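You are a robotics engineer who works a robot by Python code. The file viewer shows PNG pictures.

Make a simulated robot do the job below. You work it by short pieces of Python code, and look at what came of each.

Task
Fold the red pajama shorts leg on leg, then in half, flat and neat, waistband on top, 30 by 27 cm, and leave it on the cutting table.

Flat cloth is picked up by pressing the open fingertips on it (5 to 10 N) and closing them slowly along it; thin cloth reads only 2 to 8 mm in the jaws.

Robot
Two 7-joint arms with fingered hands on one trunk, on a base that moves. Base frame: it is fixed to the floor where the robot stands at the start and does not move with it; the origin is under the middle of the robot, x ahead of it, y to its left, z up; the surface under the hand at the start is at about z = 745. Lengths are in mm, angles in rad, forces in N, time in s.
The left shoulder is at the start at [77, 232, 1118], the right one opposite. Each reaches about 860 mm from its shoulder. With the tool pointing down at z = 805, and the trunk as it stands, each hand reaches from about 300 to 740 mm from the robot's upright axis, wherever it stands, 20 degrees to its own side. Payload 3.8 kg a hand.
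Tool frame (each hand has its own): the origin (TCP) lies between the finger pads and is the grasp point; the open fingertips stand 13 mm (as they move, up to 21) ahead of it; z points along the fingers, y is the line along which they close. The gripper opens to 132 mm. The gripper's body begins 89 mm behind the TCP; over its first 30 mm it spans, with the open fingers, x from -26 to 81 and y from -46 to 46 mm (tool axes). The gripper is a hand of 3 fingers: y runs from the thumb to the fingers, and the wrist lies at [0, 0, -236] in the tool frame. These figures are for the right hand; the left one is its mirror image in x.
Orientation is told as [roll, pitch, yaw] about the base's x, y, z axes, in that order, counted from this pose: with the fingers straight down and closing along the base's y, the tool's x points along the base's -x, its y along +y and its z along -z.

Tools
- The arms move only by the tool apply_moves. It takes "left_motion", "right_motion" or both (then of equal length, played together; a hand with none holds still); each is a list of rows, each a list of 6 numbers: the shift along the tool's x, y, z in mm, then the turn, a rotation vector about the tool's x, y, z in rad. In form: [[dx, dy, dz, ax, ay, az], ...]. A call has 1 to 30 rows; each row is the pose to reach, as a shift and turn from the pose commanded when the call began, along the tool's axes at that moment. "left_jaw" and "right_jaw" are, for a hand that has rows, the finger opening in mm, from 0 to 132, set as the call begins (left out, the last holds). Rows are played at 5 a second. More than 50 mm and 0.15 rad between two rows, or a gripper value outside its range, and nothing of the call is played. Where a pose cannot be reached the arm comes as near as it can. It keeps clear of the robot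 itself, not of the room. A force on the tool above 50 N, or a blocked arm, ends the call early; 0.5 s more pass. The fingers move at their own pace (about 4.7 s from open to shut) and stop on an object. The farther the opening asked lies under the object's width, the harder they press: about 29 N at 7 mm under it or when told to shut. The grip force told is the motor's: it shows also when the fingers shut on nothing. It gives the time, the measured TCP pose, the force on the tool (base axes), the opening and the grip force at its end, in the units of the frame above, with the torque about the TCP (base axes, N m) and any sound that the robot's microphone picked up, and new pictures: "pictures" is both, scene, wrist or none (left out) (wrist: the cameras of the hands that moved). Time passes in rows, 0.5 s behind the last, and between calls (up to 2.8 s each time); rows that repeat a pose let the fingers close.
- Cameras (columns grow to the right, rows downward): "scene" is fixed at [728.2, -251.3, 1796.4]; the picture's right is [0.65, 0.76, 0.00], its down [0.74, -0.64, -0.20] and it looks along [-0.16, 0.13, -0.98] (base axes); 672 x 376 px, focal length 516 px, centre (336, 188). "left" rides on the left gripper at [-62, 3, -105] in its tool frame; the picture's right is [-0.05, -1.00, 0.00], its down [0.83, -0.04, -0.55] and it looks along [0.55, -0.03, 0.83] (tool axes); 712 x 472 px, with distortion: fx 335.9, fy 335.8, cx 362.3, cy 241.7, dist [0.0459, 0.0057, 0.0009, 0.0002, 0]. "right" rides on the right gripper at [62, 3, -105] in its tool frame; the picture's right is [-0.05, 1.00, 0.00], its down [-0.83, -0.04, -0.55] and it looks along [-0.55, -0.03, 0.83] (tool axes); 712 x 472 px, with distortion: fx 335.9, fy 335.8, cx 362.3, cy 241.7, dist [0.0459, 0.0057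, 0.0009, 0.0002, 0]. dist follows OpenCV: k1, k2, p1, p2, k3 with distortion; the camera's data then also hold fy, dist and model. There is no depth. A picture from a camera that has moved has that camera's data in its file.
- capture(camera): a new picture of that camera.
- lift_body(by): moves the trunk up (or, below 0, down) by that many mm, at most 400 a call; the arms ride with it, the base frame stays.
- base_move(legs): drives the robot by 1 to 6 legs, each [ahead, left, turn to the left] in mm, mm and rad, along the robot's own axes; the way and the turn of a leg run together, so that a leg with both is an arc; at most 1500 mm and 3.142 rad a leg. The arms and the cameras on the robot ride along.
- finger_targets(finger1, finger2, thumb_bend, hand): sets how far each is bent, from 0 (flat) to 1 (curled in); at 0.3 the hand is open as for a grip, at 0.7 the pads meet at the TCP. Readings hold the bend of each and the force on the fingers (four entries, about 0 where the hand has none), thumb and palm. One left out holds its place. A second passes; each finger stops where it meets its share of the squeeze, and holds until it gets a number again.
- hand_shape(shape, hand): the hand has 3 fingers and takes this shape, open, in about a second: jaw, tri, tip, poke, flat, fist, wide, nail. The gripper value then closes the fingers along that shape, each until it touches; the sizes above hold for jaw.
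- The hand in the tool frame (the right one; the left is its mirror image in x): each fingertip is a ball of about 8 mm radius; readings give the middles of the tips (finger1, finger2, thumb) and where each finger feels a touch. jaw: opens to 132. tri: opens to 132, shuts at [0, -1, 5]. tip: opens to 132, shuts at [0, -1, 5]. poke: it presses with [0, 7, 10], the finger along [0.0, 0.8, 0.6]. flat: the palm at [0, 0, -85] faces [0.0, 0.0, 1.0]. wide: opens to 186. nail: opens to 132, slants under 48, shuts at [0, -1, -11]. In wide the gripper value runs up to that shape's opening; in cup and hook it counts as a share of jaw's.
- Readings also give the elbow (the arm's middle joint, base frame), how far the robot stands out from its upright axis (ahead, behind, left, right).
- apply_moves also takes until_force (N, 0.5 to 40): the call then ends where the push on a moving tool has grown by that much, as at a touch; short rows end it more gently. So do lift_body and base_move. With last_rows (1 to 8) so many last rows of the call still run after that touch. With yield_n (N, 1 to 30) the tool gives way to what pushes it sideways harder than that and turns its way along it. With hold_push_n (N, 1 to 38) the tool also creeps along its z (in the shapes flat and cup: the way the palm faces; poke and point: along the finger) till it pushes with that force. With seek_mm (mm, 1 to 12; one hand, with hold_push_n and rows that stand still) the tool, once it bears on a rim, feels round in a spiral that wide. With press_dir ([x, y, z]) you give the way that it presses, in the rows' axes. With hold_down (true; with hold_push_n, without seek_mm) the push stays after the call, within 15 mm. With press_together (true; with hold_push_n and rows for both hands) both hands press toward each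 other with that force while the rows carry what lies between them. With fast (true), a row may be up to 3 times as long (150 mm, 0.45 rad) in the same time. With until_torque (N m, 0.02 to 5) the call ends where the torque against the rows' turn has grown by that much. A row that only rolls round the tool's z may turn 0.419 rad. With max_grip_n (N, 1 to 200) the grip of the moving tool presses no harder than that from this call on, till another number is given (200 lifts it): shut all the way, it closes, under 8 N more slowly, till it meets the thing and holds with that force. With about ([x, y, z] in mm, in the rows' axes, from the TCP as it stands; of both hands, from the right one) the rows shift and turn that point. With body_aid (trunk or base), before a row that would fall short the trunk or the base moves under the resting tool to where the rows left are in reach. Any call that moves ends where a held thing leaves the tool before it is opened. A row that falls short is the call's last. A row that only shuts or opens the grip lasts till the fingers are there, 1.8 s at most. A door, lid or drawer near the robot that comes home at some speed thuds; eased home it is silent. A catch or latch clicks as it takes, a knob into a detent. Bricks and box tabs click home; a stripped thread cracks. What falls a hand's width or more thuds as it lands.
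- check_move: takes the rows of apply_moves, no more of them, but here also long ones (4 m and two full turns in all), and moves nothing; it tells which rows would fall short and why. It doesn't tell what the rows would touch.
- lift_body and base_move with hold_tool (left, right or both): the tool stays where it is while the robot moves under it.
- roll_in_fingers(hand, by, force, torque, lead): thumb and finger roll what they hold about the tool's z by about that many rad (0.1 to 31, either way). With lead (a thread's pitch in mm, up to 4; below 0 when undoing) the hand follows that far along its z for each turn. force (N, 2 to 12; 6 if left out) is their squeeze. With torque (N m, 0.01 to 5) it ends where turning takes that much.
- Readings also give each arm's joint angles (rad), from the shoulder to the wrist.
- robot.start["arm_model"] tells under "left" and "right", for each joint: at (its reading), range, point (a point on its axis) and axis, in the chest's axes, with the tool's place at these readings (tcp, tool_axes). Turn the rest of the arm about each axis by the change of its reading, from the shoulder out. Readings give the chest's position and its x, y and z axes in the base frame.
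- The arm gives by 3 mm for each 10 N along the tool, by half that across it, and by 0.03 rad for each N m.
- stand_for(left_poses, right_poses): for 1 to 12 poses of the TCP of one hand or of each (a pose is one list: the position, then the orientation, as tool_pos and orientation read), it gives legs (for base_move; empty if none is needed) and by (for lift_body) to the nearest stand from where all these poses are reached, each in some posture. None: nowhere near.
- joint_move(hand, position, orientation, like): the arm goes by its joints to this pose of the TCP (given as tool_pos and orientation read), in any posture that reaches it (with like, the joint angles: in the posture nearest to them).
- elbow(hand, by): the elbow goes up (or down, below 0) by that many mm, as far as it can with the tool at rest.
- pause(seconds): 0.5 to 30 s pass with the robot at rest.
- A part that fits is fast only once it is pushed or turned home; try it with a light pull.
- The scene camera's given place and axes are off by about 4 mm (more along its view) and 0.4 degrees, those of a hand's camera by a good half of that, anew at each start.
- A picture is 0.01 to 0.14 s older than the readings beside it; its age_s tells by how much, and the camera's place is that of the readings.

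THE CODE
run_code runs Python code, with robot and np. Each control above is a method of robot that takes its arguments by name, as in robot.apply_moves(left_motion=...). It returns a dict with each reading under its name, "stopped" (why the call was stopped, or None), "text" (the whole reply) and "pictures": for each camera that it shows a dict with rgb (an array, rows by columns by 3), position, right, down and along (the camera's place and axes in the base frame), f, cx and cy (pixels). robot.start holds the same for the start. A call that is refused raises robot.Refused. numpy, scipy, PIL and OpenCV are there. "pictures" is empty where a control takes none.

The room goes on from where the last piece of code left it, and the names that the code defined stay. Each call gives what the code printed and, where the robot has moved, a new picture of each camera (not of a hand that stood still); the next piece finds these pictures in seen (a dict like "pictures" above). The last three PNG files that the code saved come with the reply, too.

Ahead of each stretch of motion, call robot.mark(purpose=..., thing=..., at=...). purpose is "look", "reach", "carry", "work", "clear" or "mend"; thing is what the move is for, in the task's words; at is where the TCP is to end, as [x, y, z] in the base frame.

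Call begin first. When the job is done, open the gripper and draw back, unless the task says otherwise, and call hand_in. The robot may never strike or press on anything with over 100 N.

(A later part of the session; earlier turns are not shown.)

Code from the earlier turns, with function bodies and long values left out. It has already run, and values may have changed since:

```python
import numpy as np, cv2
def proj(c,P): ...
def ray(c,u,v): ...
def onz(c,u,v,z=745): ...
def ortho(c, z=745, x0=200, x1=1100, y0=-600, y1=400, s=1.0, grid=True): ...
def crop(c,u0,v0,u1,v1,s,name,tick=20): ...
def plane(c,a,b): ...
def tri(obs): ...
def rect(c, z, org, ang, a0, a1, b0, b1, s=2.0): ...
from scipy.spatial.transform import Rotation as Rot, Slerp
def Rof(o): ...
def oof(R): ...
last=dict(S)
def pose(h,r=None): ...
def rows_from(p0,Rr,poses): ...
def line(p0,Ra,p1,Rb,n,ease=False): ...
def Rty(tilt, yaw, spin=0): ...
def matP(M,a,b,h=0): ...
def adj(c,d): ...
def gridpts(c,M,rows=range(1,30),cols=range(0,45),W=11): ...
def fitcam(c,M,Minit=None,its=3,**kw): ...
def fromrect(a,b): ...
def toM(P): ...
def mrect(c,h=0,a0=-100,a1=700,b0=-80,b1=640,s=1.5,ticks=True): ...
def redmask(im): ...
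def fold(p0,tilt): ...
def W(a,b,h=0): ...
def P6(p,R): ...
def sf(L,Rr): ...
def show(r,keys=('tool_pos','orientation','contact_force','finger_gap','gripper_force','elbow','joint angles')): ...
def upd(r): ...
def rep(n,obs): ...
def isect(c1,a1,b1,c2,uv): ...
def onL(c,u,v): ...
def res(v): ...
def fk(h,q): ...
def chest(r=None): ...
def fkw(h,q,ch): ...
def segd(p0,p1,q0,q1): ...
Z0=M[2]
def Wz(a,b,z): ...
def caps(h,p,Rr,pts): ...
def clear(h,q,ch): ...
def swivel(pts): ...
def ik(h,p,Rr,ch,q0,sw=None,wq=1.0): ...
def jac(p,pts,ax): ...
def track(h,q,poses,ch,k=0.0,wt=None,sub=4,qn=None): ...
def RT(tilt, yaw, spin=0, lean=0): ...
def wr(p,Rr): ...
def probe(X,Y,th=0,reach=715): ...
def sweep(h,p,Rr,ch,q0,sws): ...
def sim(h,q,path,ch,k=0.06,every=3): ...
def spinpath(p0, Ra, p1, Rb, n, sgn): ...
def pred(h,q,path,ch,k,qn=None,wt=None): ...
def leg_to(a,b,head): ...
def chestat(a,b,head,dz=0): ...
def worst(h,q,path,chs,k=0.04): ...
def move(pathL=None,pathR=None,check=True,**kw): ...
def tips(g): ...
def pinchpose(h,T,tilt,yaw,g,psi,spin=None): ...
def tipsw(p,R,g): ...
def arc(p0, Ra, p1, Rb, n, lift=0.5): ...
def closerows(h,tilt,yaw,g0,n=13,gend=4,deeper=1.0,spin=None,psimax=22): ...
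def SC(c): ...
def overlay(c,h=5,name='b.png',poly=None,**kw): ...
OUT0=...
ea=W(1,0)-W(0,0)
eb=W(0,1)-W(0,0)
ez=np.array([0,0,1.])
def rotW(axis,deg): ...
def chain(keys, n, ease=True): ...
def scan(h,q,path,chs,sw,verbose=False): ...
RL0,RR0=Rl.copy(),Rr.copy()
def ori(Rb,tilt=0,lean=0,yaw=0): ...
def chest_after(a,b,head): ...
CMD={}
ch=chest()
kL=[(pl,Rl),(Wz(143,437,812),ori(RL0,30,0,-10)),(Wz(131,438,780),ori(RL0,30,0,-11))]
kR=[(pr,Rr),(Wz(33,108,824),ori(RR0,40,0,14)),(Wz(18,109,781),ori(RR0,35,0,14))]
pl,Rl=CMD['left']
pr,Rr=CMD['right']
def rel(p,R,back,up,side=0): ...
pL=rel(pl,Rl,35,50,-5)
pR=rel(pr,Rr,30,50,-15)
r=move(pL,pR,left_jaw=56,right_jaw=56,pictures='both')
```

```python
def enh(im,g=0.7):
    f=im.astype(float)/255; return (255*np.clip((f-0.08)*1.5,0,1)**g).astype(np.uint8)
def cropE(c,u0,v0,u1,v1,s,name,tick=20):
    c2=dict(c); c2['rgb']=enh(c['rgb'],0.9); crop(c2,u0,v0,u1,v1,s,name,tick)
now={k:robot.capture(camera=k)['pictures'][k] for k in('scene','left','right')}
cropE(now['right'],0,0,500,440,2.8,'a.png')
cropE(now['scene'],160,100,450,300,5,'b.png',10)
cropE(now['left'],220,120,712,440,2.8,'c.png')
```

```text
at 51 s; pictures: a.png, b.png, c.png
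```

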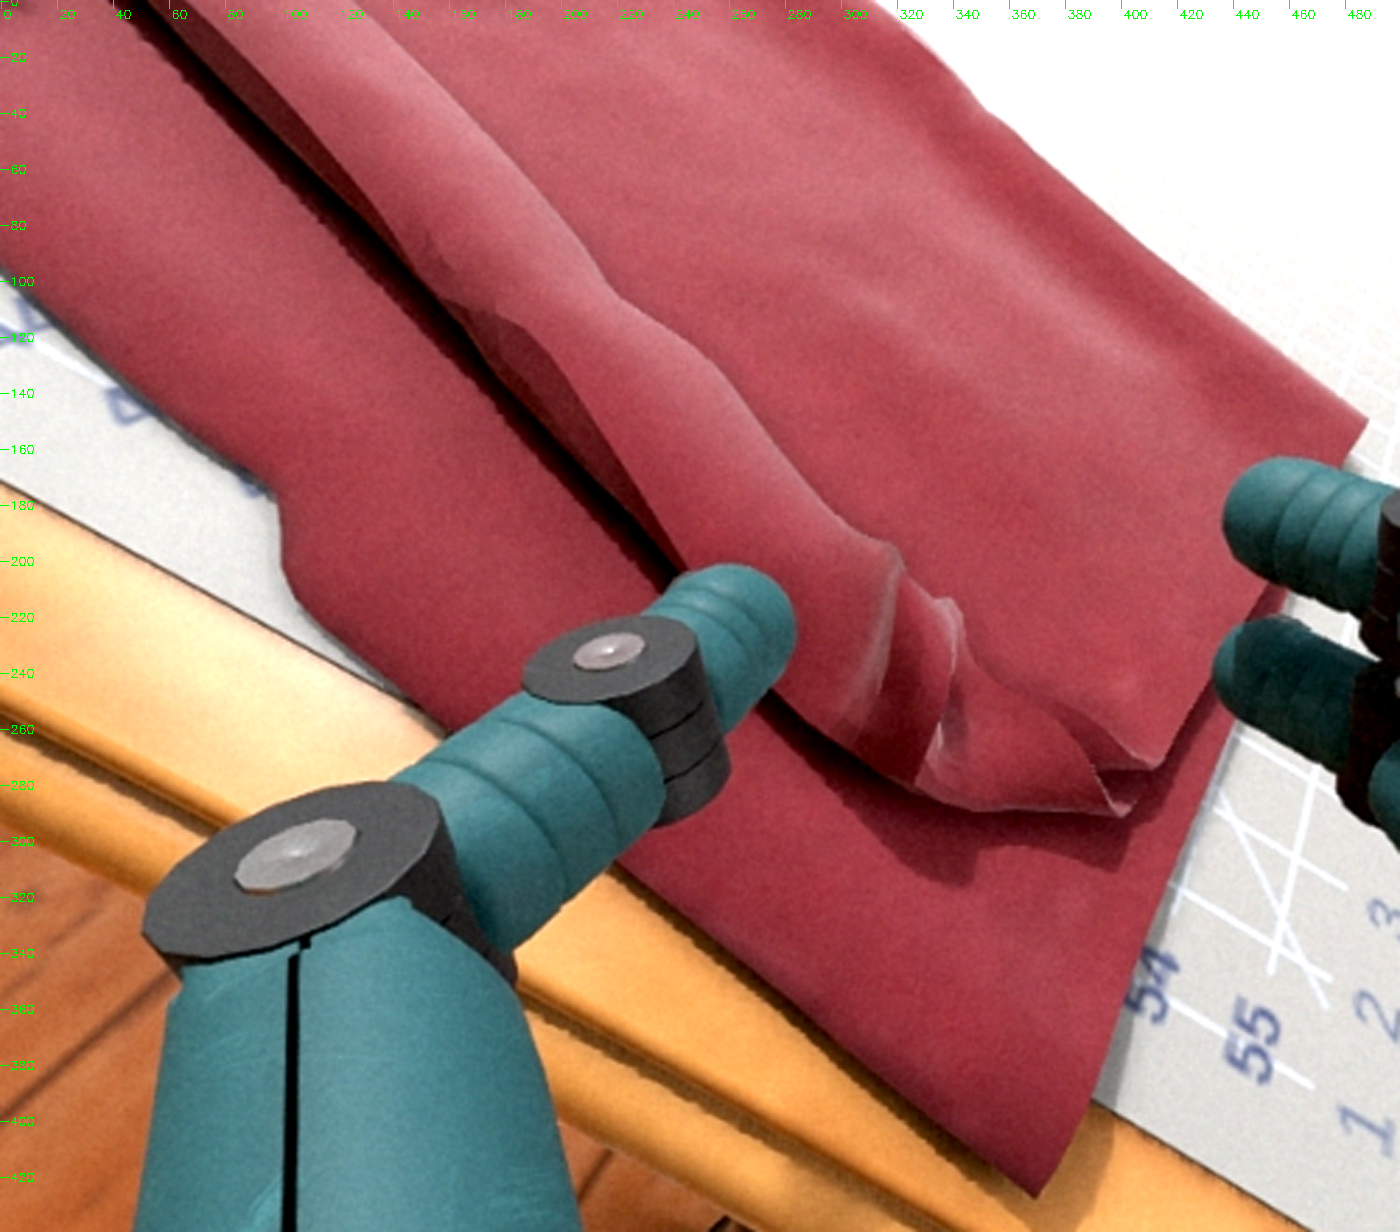

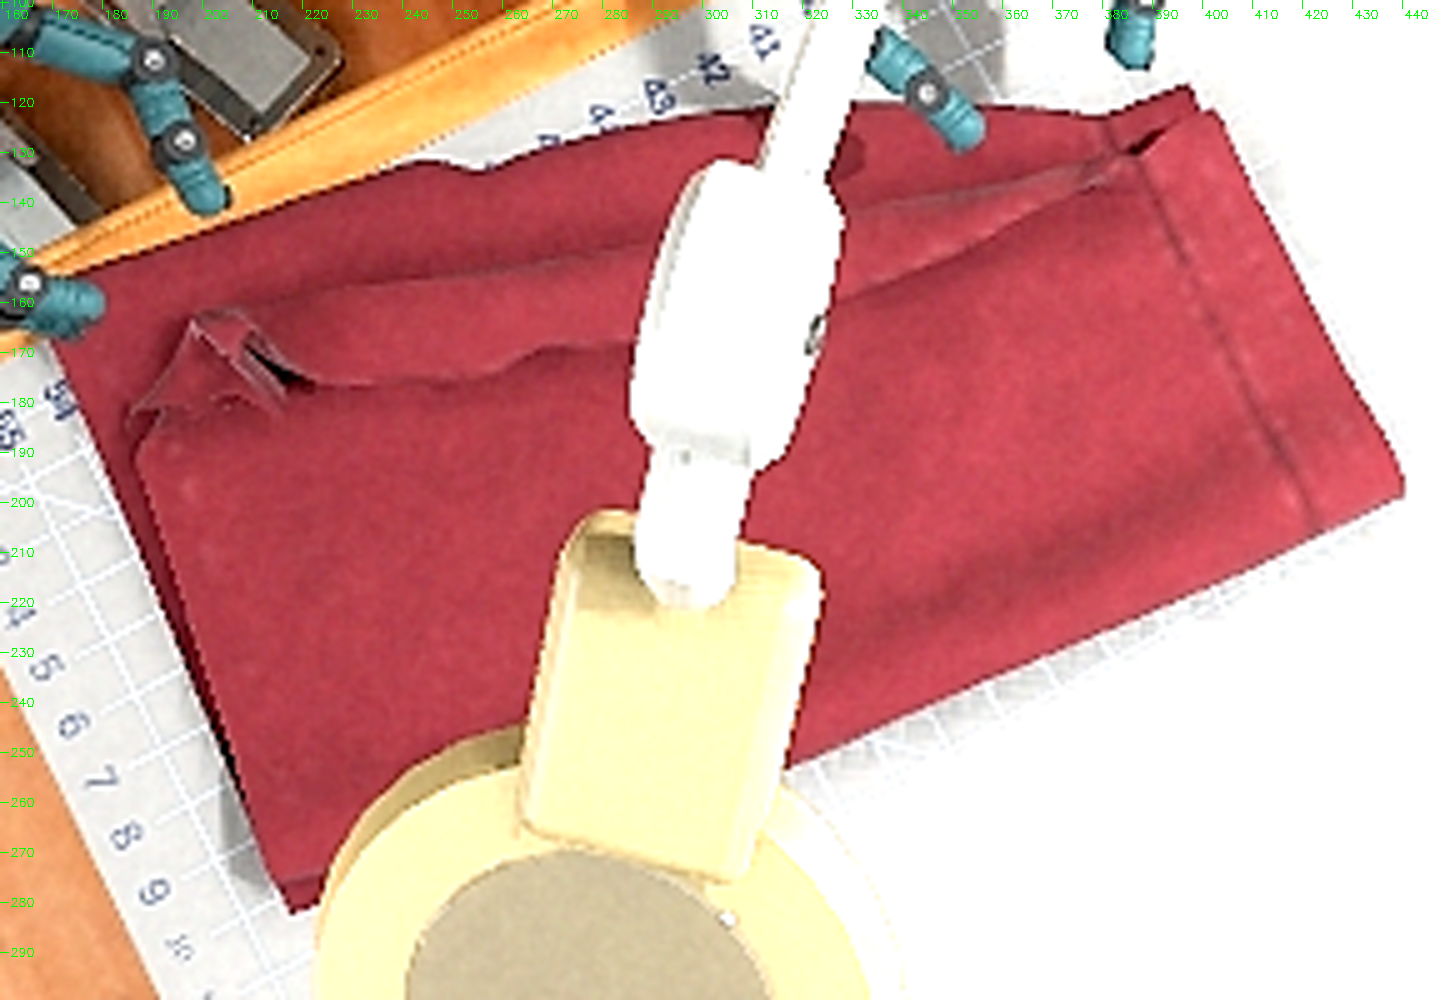

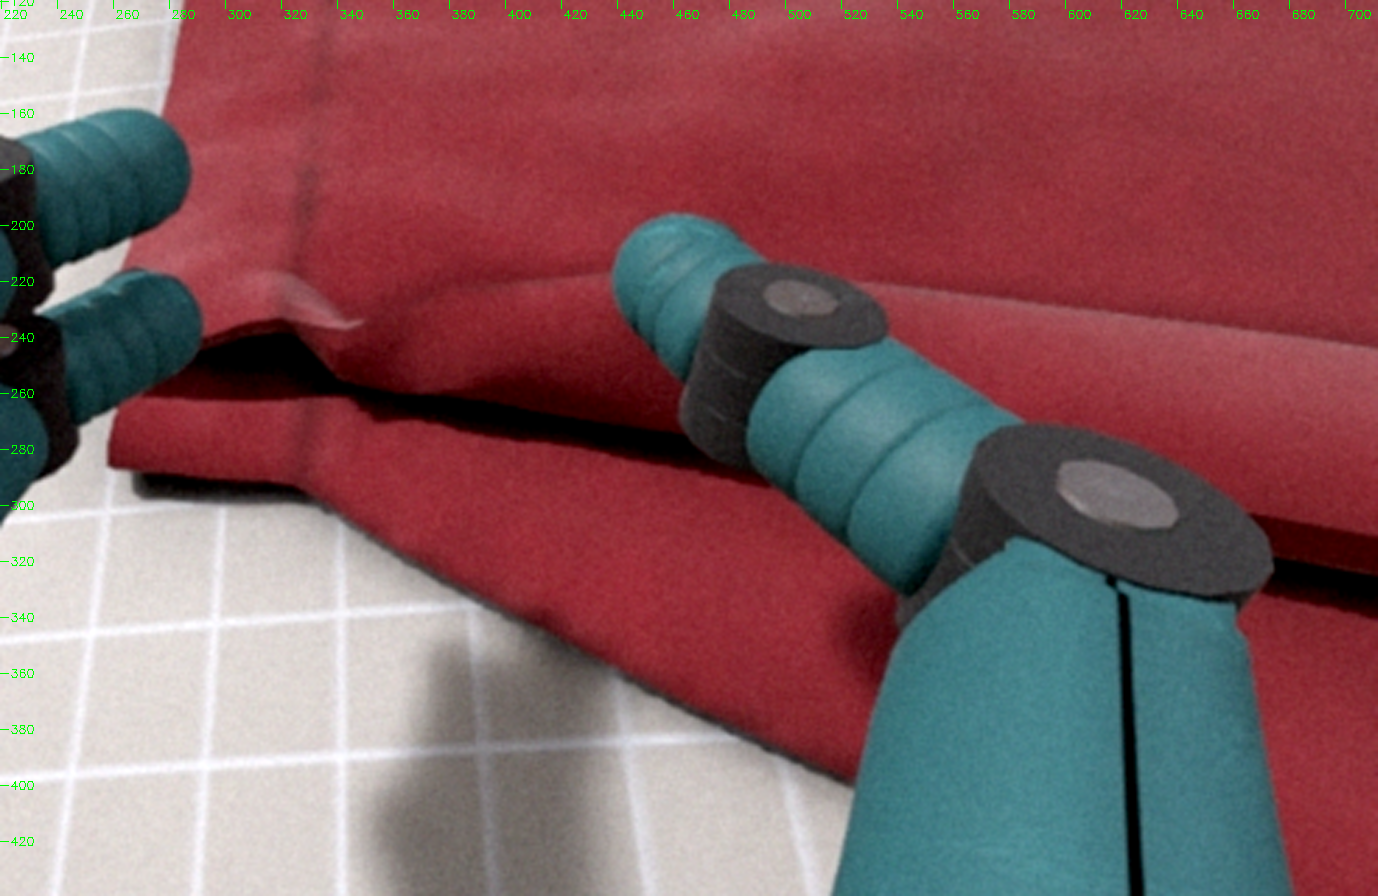

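```python
sN=SC(now['scene']); rN=now['right']; lN=now['left']
def t2(n,c,uv,suv):
    p,e=tri([(c,*uv),(sN,*suv)]); print(n,toM(p).round(1),'h',round(p[2]-Z0,1),e); return p
t2('lower hem corner',rN,(369,426),(167.5,156))
t2('lower step',rN,(100,203),(243,132))
t2('corner tip',rN,(399,291),(185,182.5))
t2('hem bend',rN,(414,273),(186.5,191))
t2('peak1',rN,(339,214),(212,181))
t2('peak2',rN,(318,194),(218,176))
t2('apex',rN,(328,282),(198.5,164))
t2('seam step',rN,(221,107),(268,169))
t2('seam bump',rN,(255,130),(257,175))
t2('inner hem',rN,(488,150),(216,277))
t2('waist far',lN,(291,63),(440,198))
t2('waist lower near',lN,(258,286),(397.5,117))
t2('waist concave up',lN,(321,238),(389,130))
for suv in [(230,176.5),(250,175),(280,168),(335,158),(355,148),(370,140)]:
    print('seam',suv,[toM(onz(sN,*suv,Z0+h)).round() for h in(15,25)])
for suv in [(215,161),(240,156),(280,150),(335,141),(360,137)]:
    print('roll',suv,toM(onz(sN,*suv,Z0+18)).round())
```

```text
lower hem corner [-46.   40.9] h 5.8 [0.8 0.8]
lower step [-19.2 205.2] h 11.0 [4.8 4.8]
corner tip [25.5 52.1] h 13.4 [3. 3.]
hem bend [43.4 47.6] h 14.0 [3.2 3.2]
peak1 [ 49.5 105.2] h 18.5 [5.7 5.7]
peak2 [ 47.7 121.5] h 26.1 [6.1 6.1]
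apex [ 3.8 92.4] h 16.0 [1.9 1.9]
seam step [ 79.5 214.3] h 14.3 [3.6 3.6]
seam bump [ 79.9 188.5] h 12.5 [3.2 3.2]
inner hem [227.9  24.7] h 14.2 [3.3 3.3]
waist far [303.6 491.2] h 25.5 [3. 3.]
waist lower near [110.7 503.4] h 11.7 [0.7 0.7]
waist concave up [130.8 466.4] h 26.2 [2.5 2.5]
seam (230, 176.5) [array([ 58., 136.]), array([ 61., 136.])]
seam (250, 175) [array([ 75., 173.]), array([ 78., 173.])]
seam (280, 168) [array([ 92., 234.]), array([ 94., 234.])]
seam (335, 158) [array([127., 344.]), array([129., 342.])]
seam (355, 148) [array([128., 390.]), array([130., 389.])]
seam (370, 140) [array([128., 426.]), array([130., 424.])]
roll (215, 161) [ 15. 123.]
roll (240, 156) [ 30. 173.]
roll (280, 150) [ 58. 251.]
roll (335, 141) [ 96. 361.]
roll (360, 137) [113. 410.]
at 51 s; pictures: none, as the robot has not moved
```

```python
def Rv(spin,roll=0,pitch=0):
    return RT(0,0,spin)@Rot.from_euler('x',roll,degrees=True).as_matrix()@Rot.from_euler('y',pitch,degrees=True).as_matrix()
Rs=Rv(251,2)
if (Rs@tips(25)[0])[2]<(Rs@(tips(25)[1]+tips(25)[2])/2)[2]: Rs=Rv(251,-2)
Tt=Wz(64,143,779); ps=Tt-Rs@tips(25)[0]; print(tipsw(ps,Rs,25))
pr,Rr=CMD['right']
sl=Slerp([0,1],Rot.from_matrix([Rr,Rs]))
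pR=chain([(pr,Rr),(Wz(55,125,832),sl(0.75).as_matrix()),(ps+[0,0,14],Rs),(ps,Rs)],17)
Q=sim('right',last['right_joint angles'],pR,chest(),0.03,4)
robot.mark(purpose='mend',thing='turned-back edge of the shorts',at=ps.round().tolist())
r=move(None,pR,right_jaw=25,pictures='both')
if r: P12=r['pictures']; print(r['right_fingertips'])
```

```text
[([64.0, 143.0], np.float64(779.0)), ([107.1, 140.9], np.float64(776.9)), ([99.3, 118.2], np.float64(776.9))]
  3 [ 2.5   0.4  -2.35  2.35 -2.57  1.31  0.72] sw -150 elbow [-40. -34.] 1244 (300, 'upper', 'neck') 0
  7 [ 2.65  0.58 -2.42  2.07 -1.97  0.53 -0.16] sw -153 elbow [-46. -90.] 1297 (282, 'fore', 'head') 0
  11 [ 2.4   0.67 -2.19  1.66 -1.16  0.78 -1.26] sw -138 elbow [  -3. -115.] 1234 (192, 'fore', 'head') 0
  15 [ 2.21  0.64 -2.04  1.44 -1.1   0.98 -1.47] sw -130 elbow [  14. -111.] 1178 (173, 'fore', 'head') 0
  16 [ 2.19  0.64 -2.02  1.43 -1.12  0.99 -1.46] sw -129 elbow [  16. -112.] 1172 (176, 'fore', 'head') 0
t 55.0 stopped None
left {'tool_pos': [510.4, 26.5, 831.4], 'orientation': [0.38, -1.084, -0.609], 'contact_force': [0.4, 0.7, -1.1], 'finger_gap': 55.7, 'gripper_force': 0.0, 'elbow': [53.0, 232.1, 920.9], 'joint angles': [0.77, 1.021, -0.473, 1.929, -2.801, 0.721, -0.976]} M [ 96.7 433.8]
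right {'tool_pos': [434.9, -261.1, 783.8], 'orientation': [-0.033, 0.007, -2.117], 'contact_force': [0.1, 0.0, 0.1], 'finger_gap': 24.6, 'gripper_force': 0.0, 'elbow': [312.9, -484.0, 1181.0], 'joint angles': [2.225, 0.623, -2.072, 1.438, -1.079, 0.944, -1.471]} M [ 83.9 136.8]
[-103.6, -267.4, 0.094] [-70.5, -265.3, 1096.4] [[0.9068, 0.0881, -0.4123], [-0.0967, 0.9953, 0.0], [0.4104, 0.0399, 0.911]] [-396.0, 85.0]
right swivel -132 elbowM [  12. -107.] (176, 'fore', 'head')
[[12.2, 20.3, 4.7], [-12.1, 19.9, 5.3], [-0.3, -20.7, 3.9]]
at 55 s; pictures: scene, right
```

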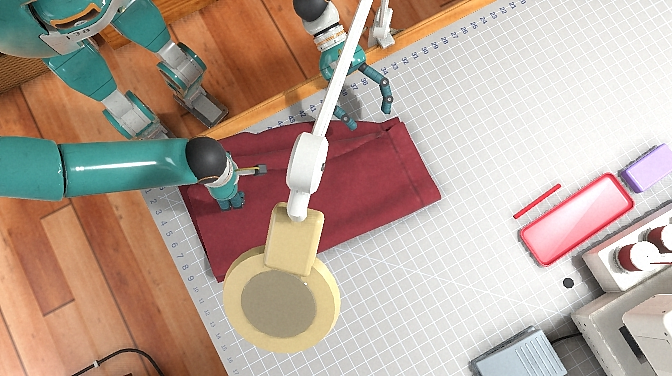

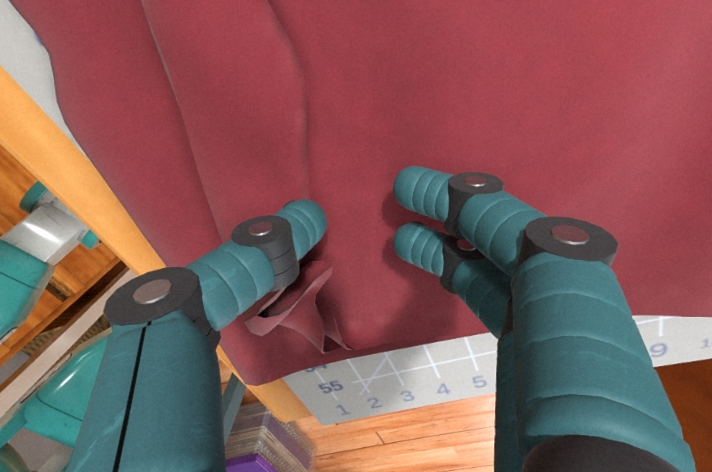

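```python
c=P12['right']; p,R=pose('right')
c2=dict(c); im=enh(c['rgb'],0.9).copy()
for t in tips(25):
    q=p+R@t; q[2]=Z0+13; uv=proj(c,q); cv2.circle(im,tuple(int(round(x)) for x in uv),2,(255,255,0),-1)
c2['rgb']=im; crop(c2,180,80,480,400,4,'a.png')
for uv in [(305,100),(306,150),(308,190),(215,240),(180,120)]: print(uv,toM(onz(c,*uv,Z0+14)).round(1))
```

```text
(305, 100) [ 78.8 179.6]
(306, 150) [ 70.7 163.5]
(308, 190) [ 63.7 148.1]
(215, 240) [ 12.3 141.1]
(180, 120) [ 32.4 190.1]
at 55 s; pictures: a.png
```

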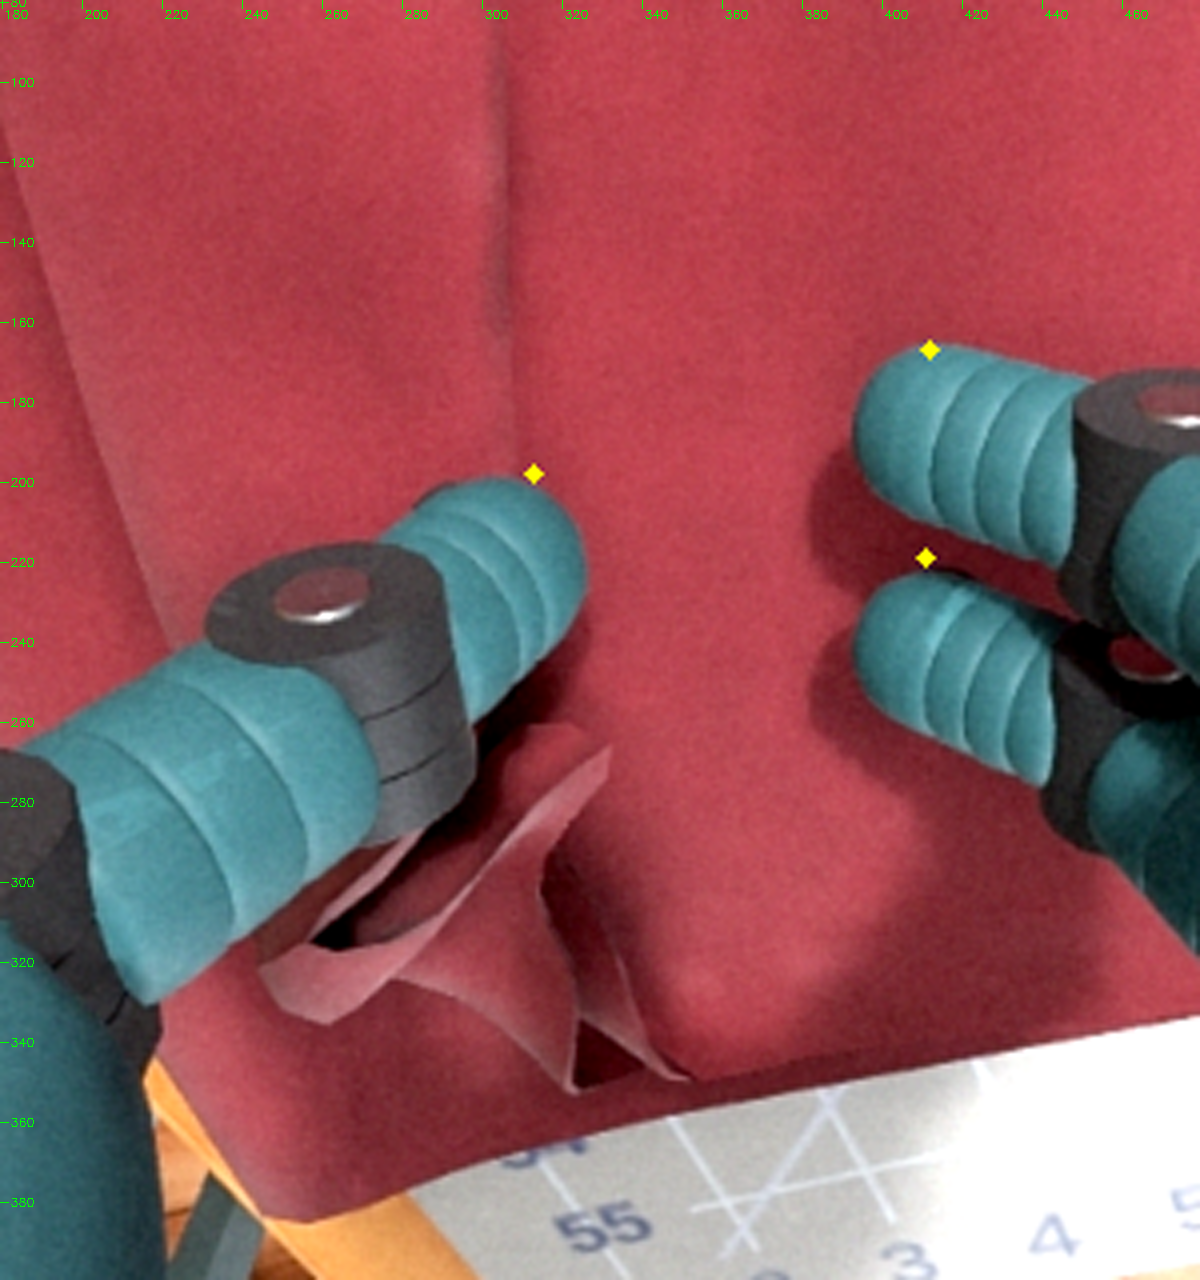

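```python
robot.mark(purpose='mend',thing='turned-back edge of the shorts',at=(ps-[0,0,14]).round().tolist())
rows=[[0,-2,3,0,0,0],[0,-4,6,0,0,0]]+[[0,-4,7,0,0,0]]*4
r=upd(robot.apply_moves(right_motion=rows,hold_push_n=4)); show(r); CMD.pop('right',None)
print(tipsw(*pose('right'),25),r['right_fingertips'],r['right_finger forces'])
if 1.5<r['right_contact_force'][2]<9:
    g1=118; n=18
    rows=[[0,-(min(25+5.6*i,g1)-25)/2,0,0,0,0] for i in range(1,n+1)]
    # keep the thumb level with the fingers as the span grows
    p,R=pose('right'); Fw=p+R@np.array([0,20.5,5]); P=[]
    for i in range(1,n+1):
        g=min(25+5.6*i,g1); ang=np.degrees(np.arcsin((2.0-3.0*(g-25)/(g1-25))/(g+17)-0.7/(g+17)))
        Ri=Rv(251,ang if (Rv(251,1)@tips(g)[0])[2]>(Rv(251,0)@tips(g)[0])[2] else -ang); P.append((Fw-Ri@np.array([0,g/2+8,5]),Ri))
    print(tipsw(*P[0],30.6),tipsw(*P[-1],g1))
    robot.mark(purpose='mend',thing='turned-back edge of the shorts',at=P[-1][0].round().tolist())
    r=upd(robot.apply_moves(right_motion=rows_from(p,R,P),right_jaw=g1,hold_push_n=4,pictures='both')); show(r)
    print(tipsw(*pose('right'),r['right_finger_gap']),r['right_fingertips'])
    overlay(SC(r['pictures']['scene']),poly=[OUT0],a1=500)
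```

```text
t 56.6 stopped None
left {'tool_pos': [510.2, 26.5, 831.5], 'orientation': [0.38, -1.084, -0.609], 'contact_force': [0.4, 0.7, -1.0], 'finger_gap': 55.7, 'gripper_force': 0.0, 'elbow': [52.0, 232.0, 921.0], 'joint angles': [0.77, 1.021, -0.473, 1.929, -2.801, 0.721, -0.976]} M [ 96.5 433.8]
right {'tool_pos': [431.2, -259.0, 767.7], 'orientation': [-0.033, -0.002, -2.117], 'contact_force': [-0.1, -0.1, 1.1], 'finger_gap': 24.6, 'gripper_force': 0.1, 'elbow': [315.0, -478.0, 1170.9], 'joint angles': [2.199, 0.599, -2.077, 1.424, -1.093, 0.93, -1.461]} M [ 79.8 138. ]
[-103.6, -267.4, 0.094] [-70.7, -265.3, 1096.4] [[0.9069, 0.0881, -0.4121], [-0.0967, 0.9953, 0.0], [0.4102, 0.0399, 0.9111]] [-396.0, 85.0]
[([59.8, 144.9], np.float64(764.1)), ([102.9, 142.7], np.float64(762.0)), ([95.1, 120.1], np.float64(762.1))] [[12.2, 20.3, 4.7], [-12.1, 19.9, 5.3], [-0.3, -20.7, 3.9]] [0.0, 0.1, 0.1, 0.1, 0.0, 0.0]
at 57 s; pictures: scene, right
```

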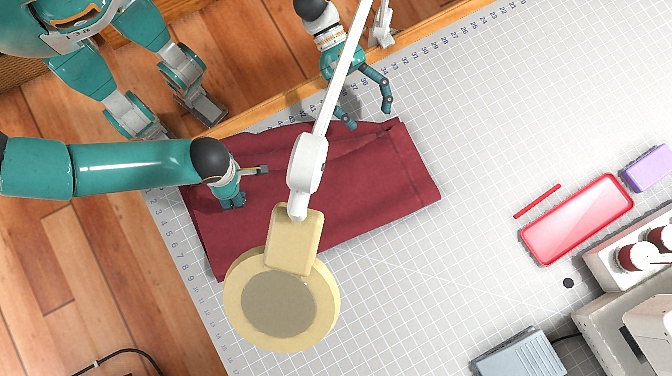

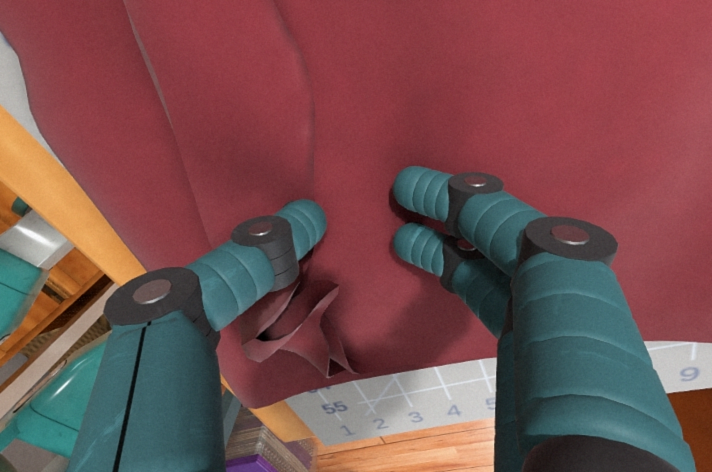

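```python
g1=118; n=18
p,R=pose('right'); Fw=p+R@np.array([0,20.5,5]); P=[]
sg=1 if (Rv(251,1)@tips(50)[0])[2]>(Rv(251,0)@tips(50)[0])[2] else -1
for i in range(1,n+1):
    g=min(25+5.6*i,g1); ang=np.degrees(np.arcsin((1.0-2.5*(g-25)/(g1-25))/(g+17)))
    Ri=Rv(251,sg*ang); P.append((Fw-[0,0,1.0]-Ri@np.array([0,g/2+8,5]),Ri))
print(tipsw(*P[0],30.6),tipsw(*P[-1],g1))
robot.mark(purpose='mend',thing='turned-back edge of the shorts',at=P[-1][0].round().tolist())
r=upd(robot.apply_moves(right_motion=rows_from(p,R,P),right_jaw=g1,hold_push_n=3,pictures='both')); show(r)
print(tipsw(*pose('right'),r['right_finger_gap']),r['right_fingertips'])
overlay(SC(r['pictures']['scene']),poly=[OUT0],a1=500)
```

```text
[([54.5, 146.7], np.float64(762.6)), ([102.9, 142.7], np.float64(761.0)), ([95.1, 120.1], np.float64(761.0))] [([-28.2, 175.2], np.float64(760.2)), ([102.9, 142.7], np.float64(761.0)), ([95.1, 120.1], np.float64(761.0))]
t 60.4 stopped None
left {'tool_pos': [510.2, 26.4, 831.5], 'orientation': [0.38, -1.084, -0.609], 'contact_force': [0.4, 0.7, -1.0], 'finger_gap': 55.7, 'gripper_force': 0.1, 'elbow': [53.0, 232.2, 921.0], 'joint angles': [0.77, 1.021, -0.473, 1.929, -2.801, 0.721, -0.976]} M [ 96.5 433.7]
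right {'tool_pos': [391.9, -235.1, 764.0], 'orientation': [0.012, 0.004, -2.119], 'contact_force': [1.5, -1.1, 2.7], 'finger_gap': 101.8, 'gripper_force': 0.8, 'elbow': [309.9, -454.0, 1187.0], 'joint angles': [2.265, 0.534, -2.115, 1.562, -1.176, 0.853, -1.243]} M [ 36.3 153.1]
[-103.6, -267.4, 0.094] [-70.7, -265.4, 1096.4] [[0.9069, 0.0881, -0.4121], [-0.0967, 0.9953, 0.0001], [0.4102, 0.0398, 0.9111]] [-396.0, 85.0]
[([-19.7, 172.6], np.float64(759.0)), ([96.0, 145.1], np.float64(759.8)), ([88.1, 122.4], np.float64(759.7))] [[11.6, 59.7, 5.5], [-11.2, 62.0, 4.8], [0.2, -56.5, 4.6]]
at 60 s; pictures: scene, right, b.png
```

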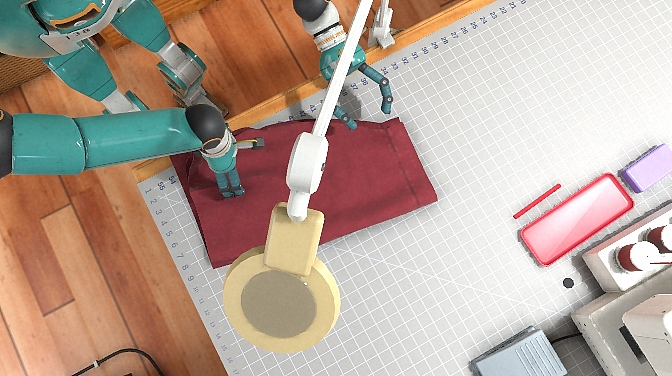

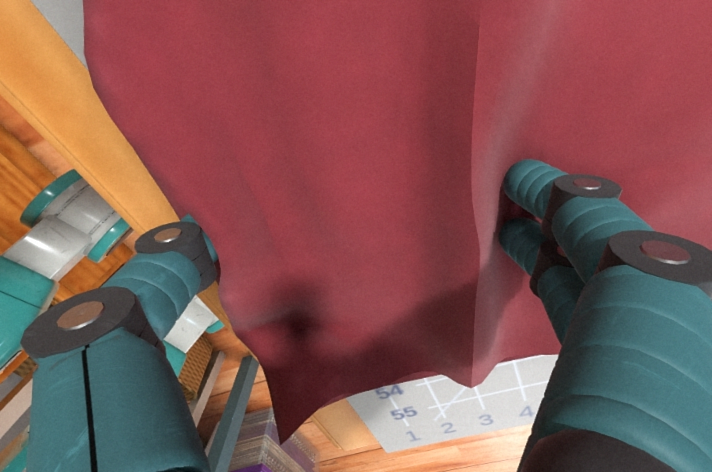

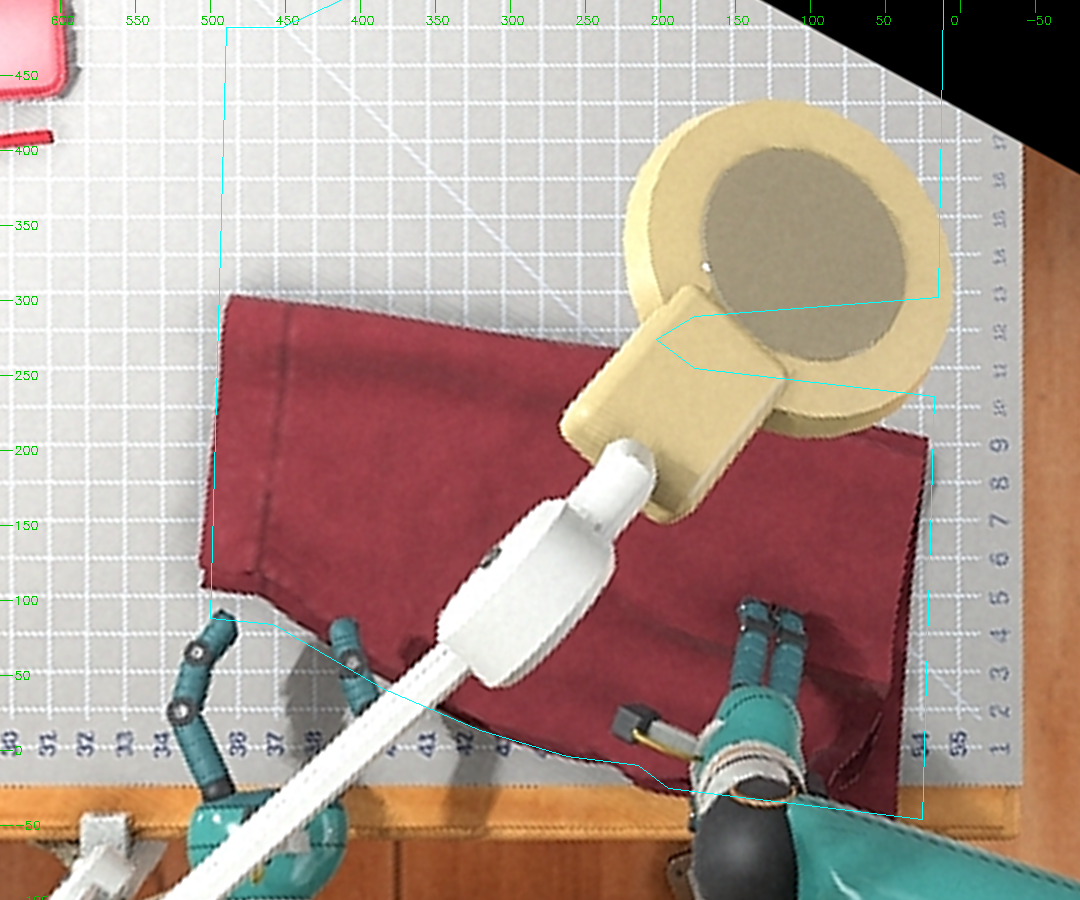

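```python
now={k:robot.capture(camera=k) for k in('scene','right','left')}
print({k:v for k,v in now['right'].items() if k.startswith('right_')})
now={k:v['pictures'][k] for k,v in now.items()}
cropE(now['right'],60,0,620,472,2.5,'a.png')
cropE(now['scene'],160,100,450,300,5,'b.png',10)
cropE(now['left'],200,0,712,472,2.2,'c.png')
sN=SC(now['scene']); rN=now['right']
t2('ridge end',rN,(473,387),(187,186))
t2('top corner',rN,(281,446),(178,166))
```

```text
{}
ridge end [46.4 53.5] h 28.1 [7.6 7.6]
top corner [-22.5  62.3] h 36.2 [18.4 18.4]
at 61 s; pictures: a.png, b.png, c.png
```

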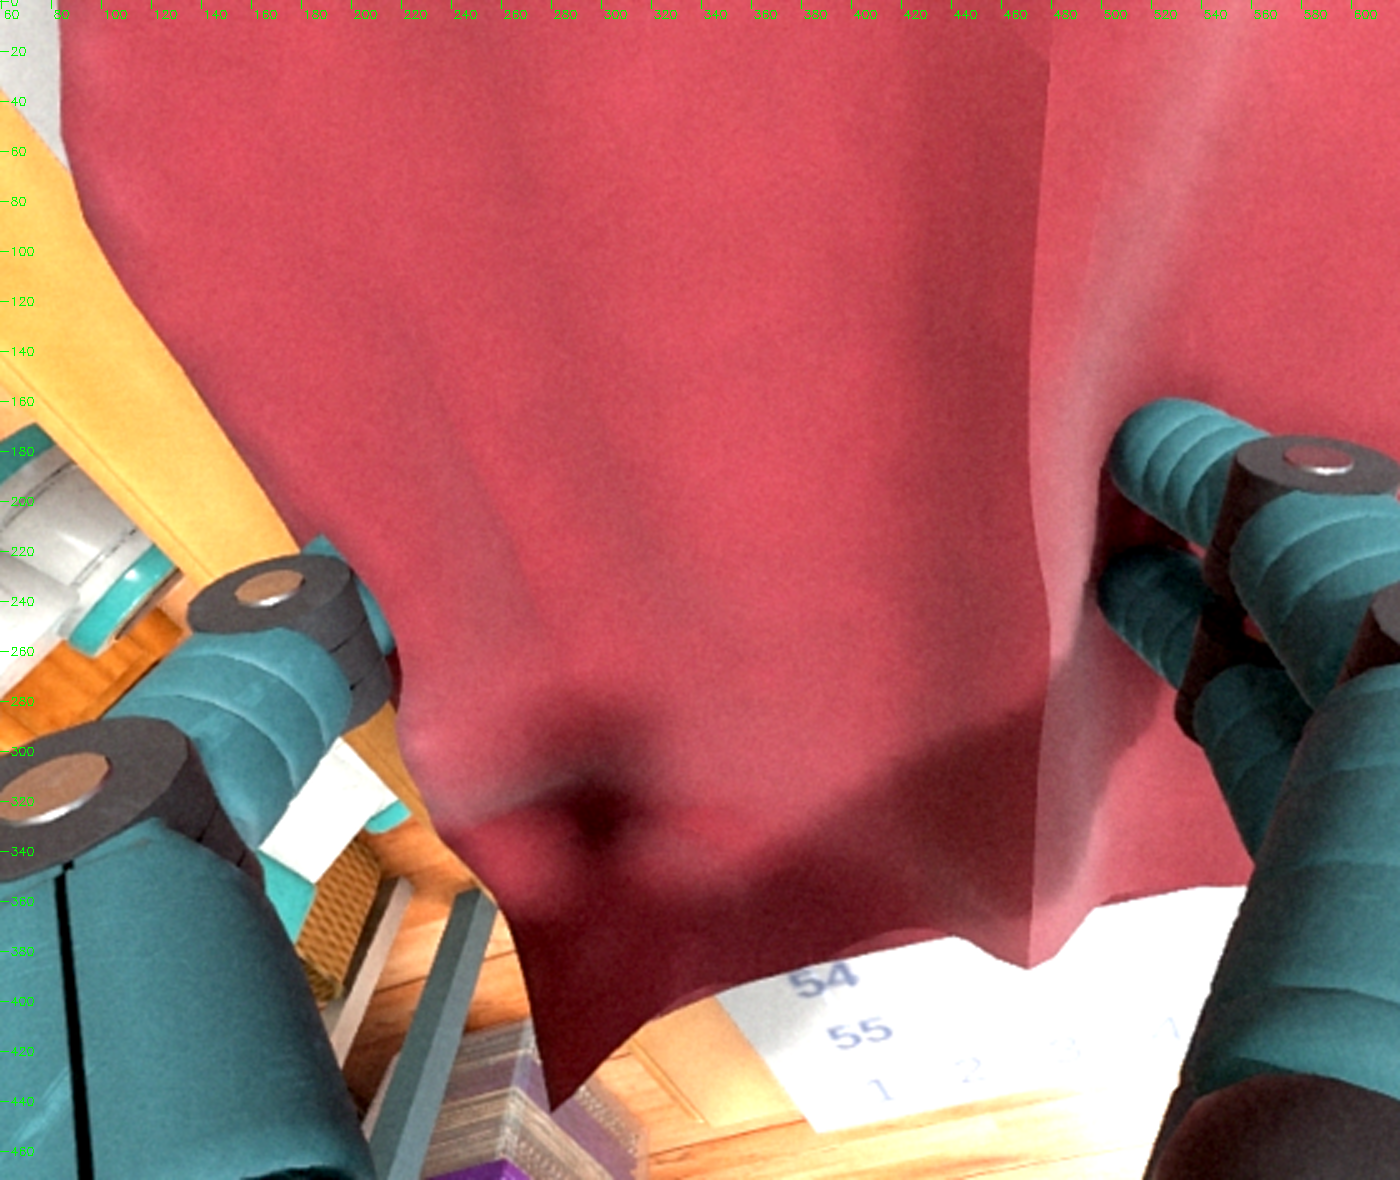

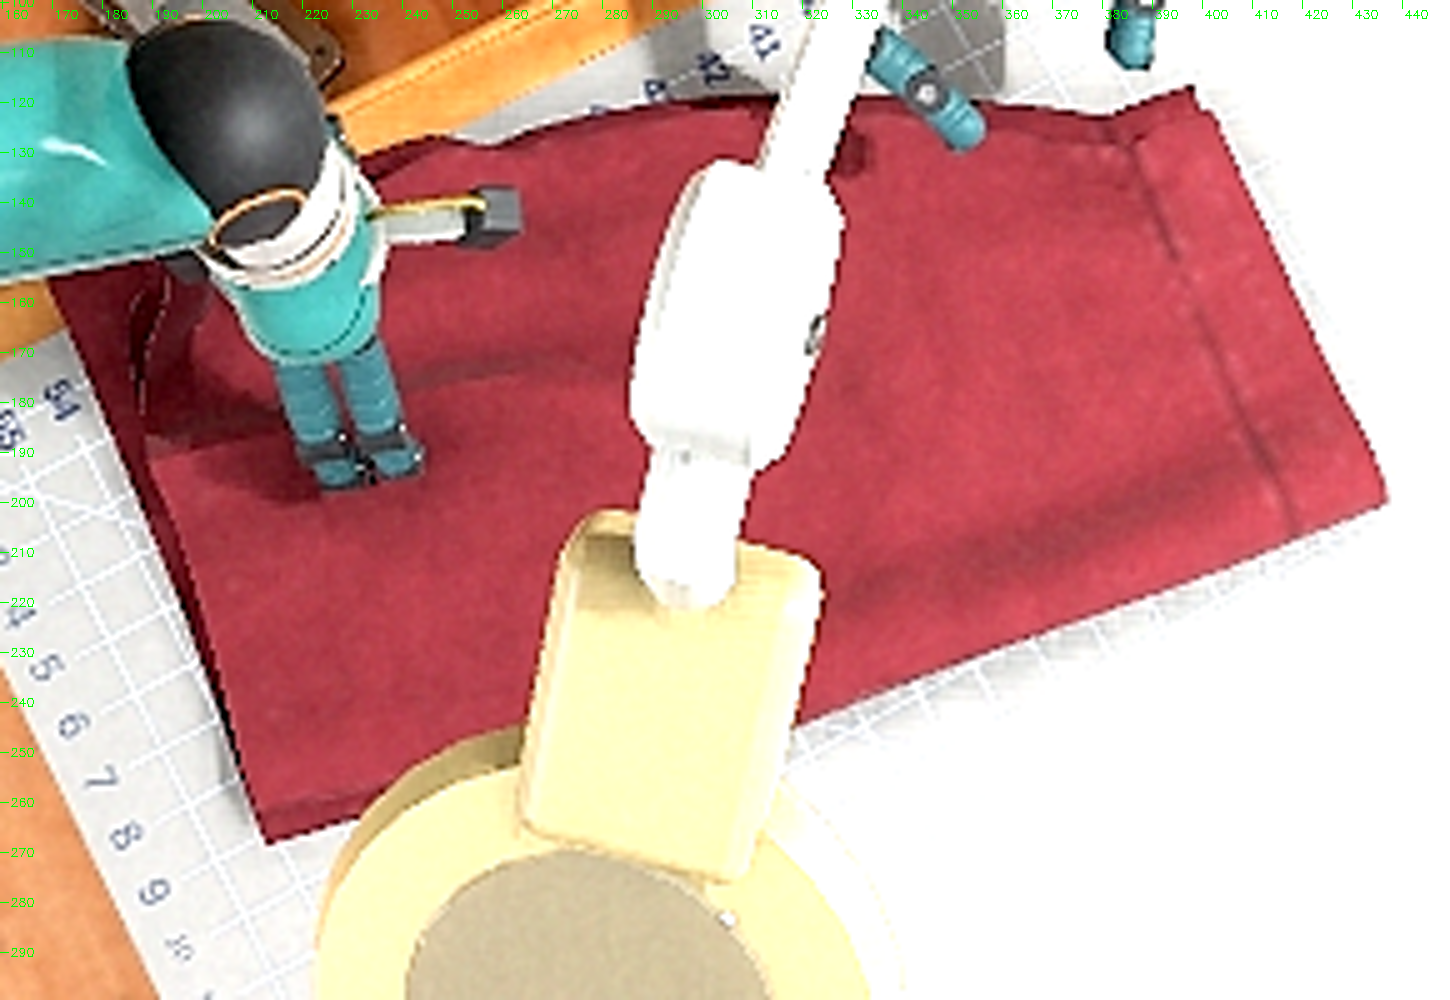

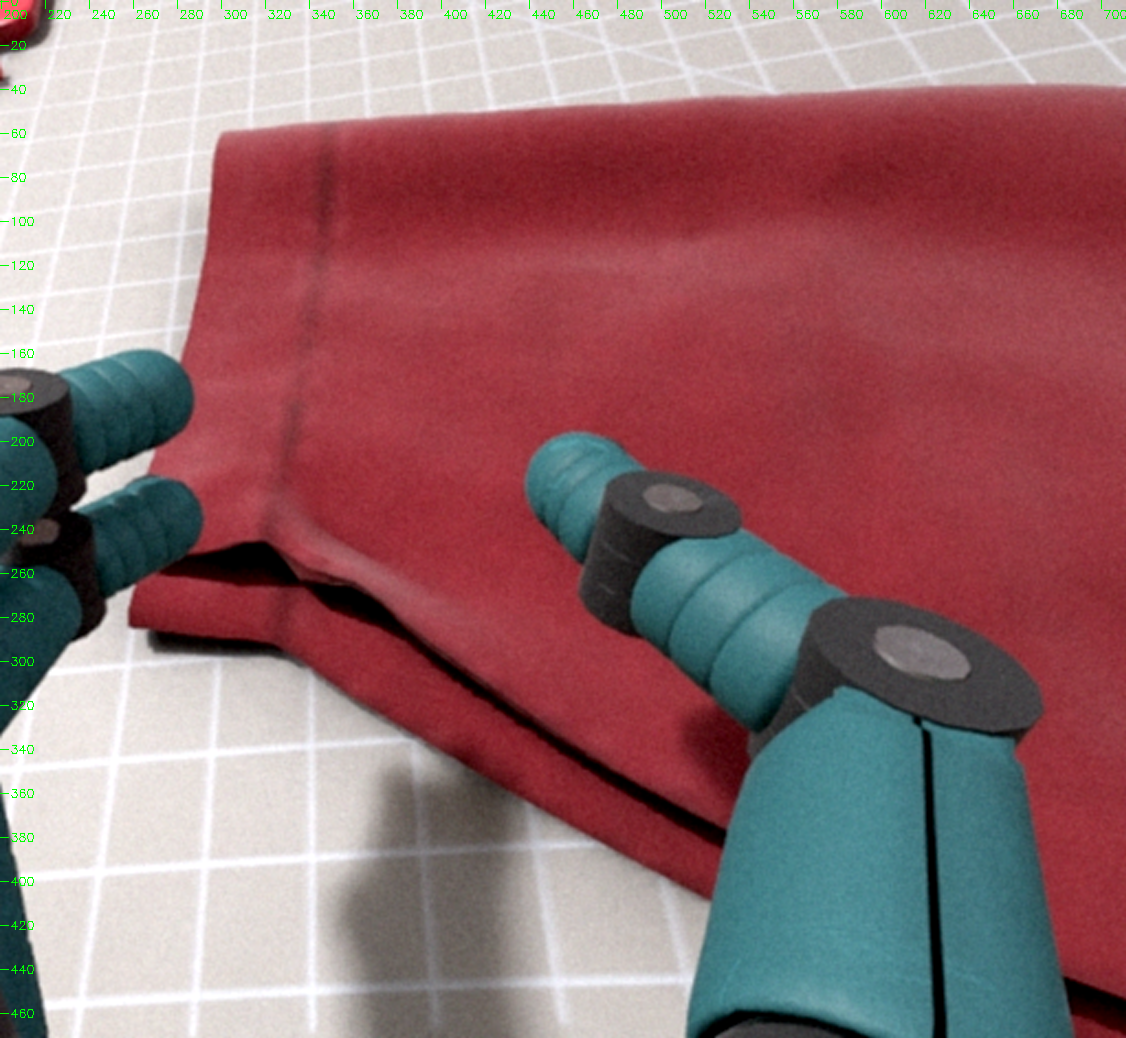

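```python
robot.mark(purpose='mend',thing='ridge in the leg of the shorts',at=(pose('right')[0]+27*ea-7*eb).round().tolist())
r=upd(robot.finger_targets(thumb_bend=0.17,hand='right')); show(r); print(r['right_fingertips'],r['right_bend'])
c=robot.capture(camera='right')['pictures']['right']; cropE(c,0,0,712,472,2,'a.png',50)
overlay(SC(robot.capture(camera='scene')['pictures']['scene']),poly=[OUT0],a1=500)
```

```text
t 62.4 stopped None
left {'tool_pos': [510.2, 26.4, 831.5], 'orientation': [0.38, -1.084, -0.609], 'contact_force': [0.4, 0.7, -1.0], 'finger_gap': 55.7, 'gripper_force': 0.0, 'elbow': [51.9, 231.9, 921.0], 'joint angles': [0.77, 1.021, -0.473, 1.929, -2.801, 0.721, -0.976]} M [ 96.5 433.7]
right {'tool_pos': [391.8, -235.0, 763.9], 'orientation': [0.012, 0.004, -2.117], 'contact_force': [1.2, -1.0, 2.6], 'finger_gap': 119.7, 'gripper_force': 0.0, 'elbow': [309.9, -454.0, 1187.0], 'joint angles': [2.265, 0.534, -2.117, 1.562, -1.176, 0.853, -1.241]} M [ 36.2 153.2]
[-103.6, -267.4, 0.094] [-70.7, -265.4, 1096.4] [[0.9069, 0.0881, -0.4121], [-0.0967, 0.9953, 0.0001], [0.4102, 0.0398, 0.9111]] [-396.0, 85.0]
[[11.6, 59.7, 5.5], [-11.2, 62.0, 4.8], [-0.2, -73.8, 2.2]] [0.39, 0.37, 0.34]
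at 62 s; pictures: scene, right, a.png, b.png
```

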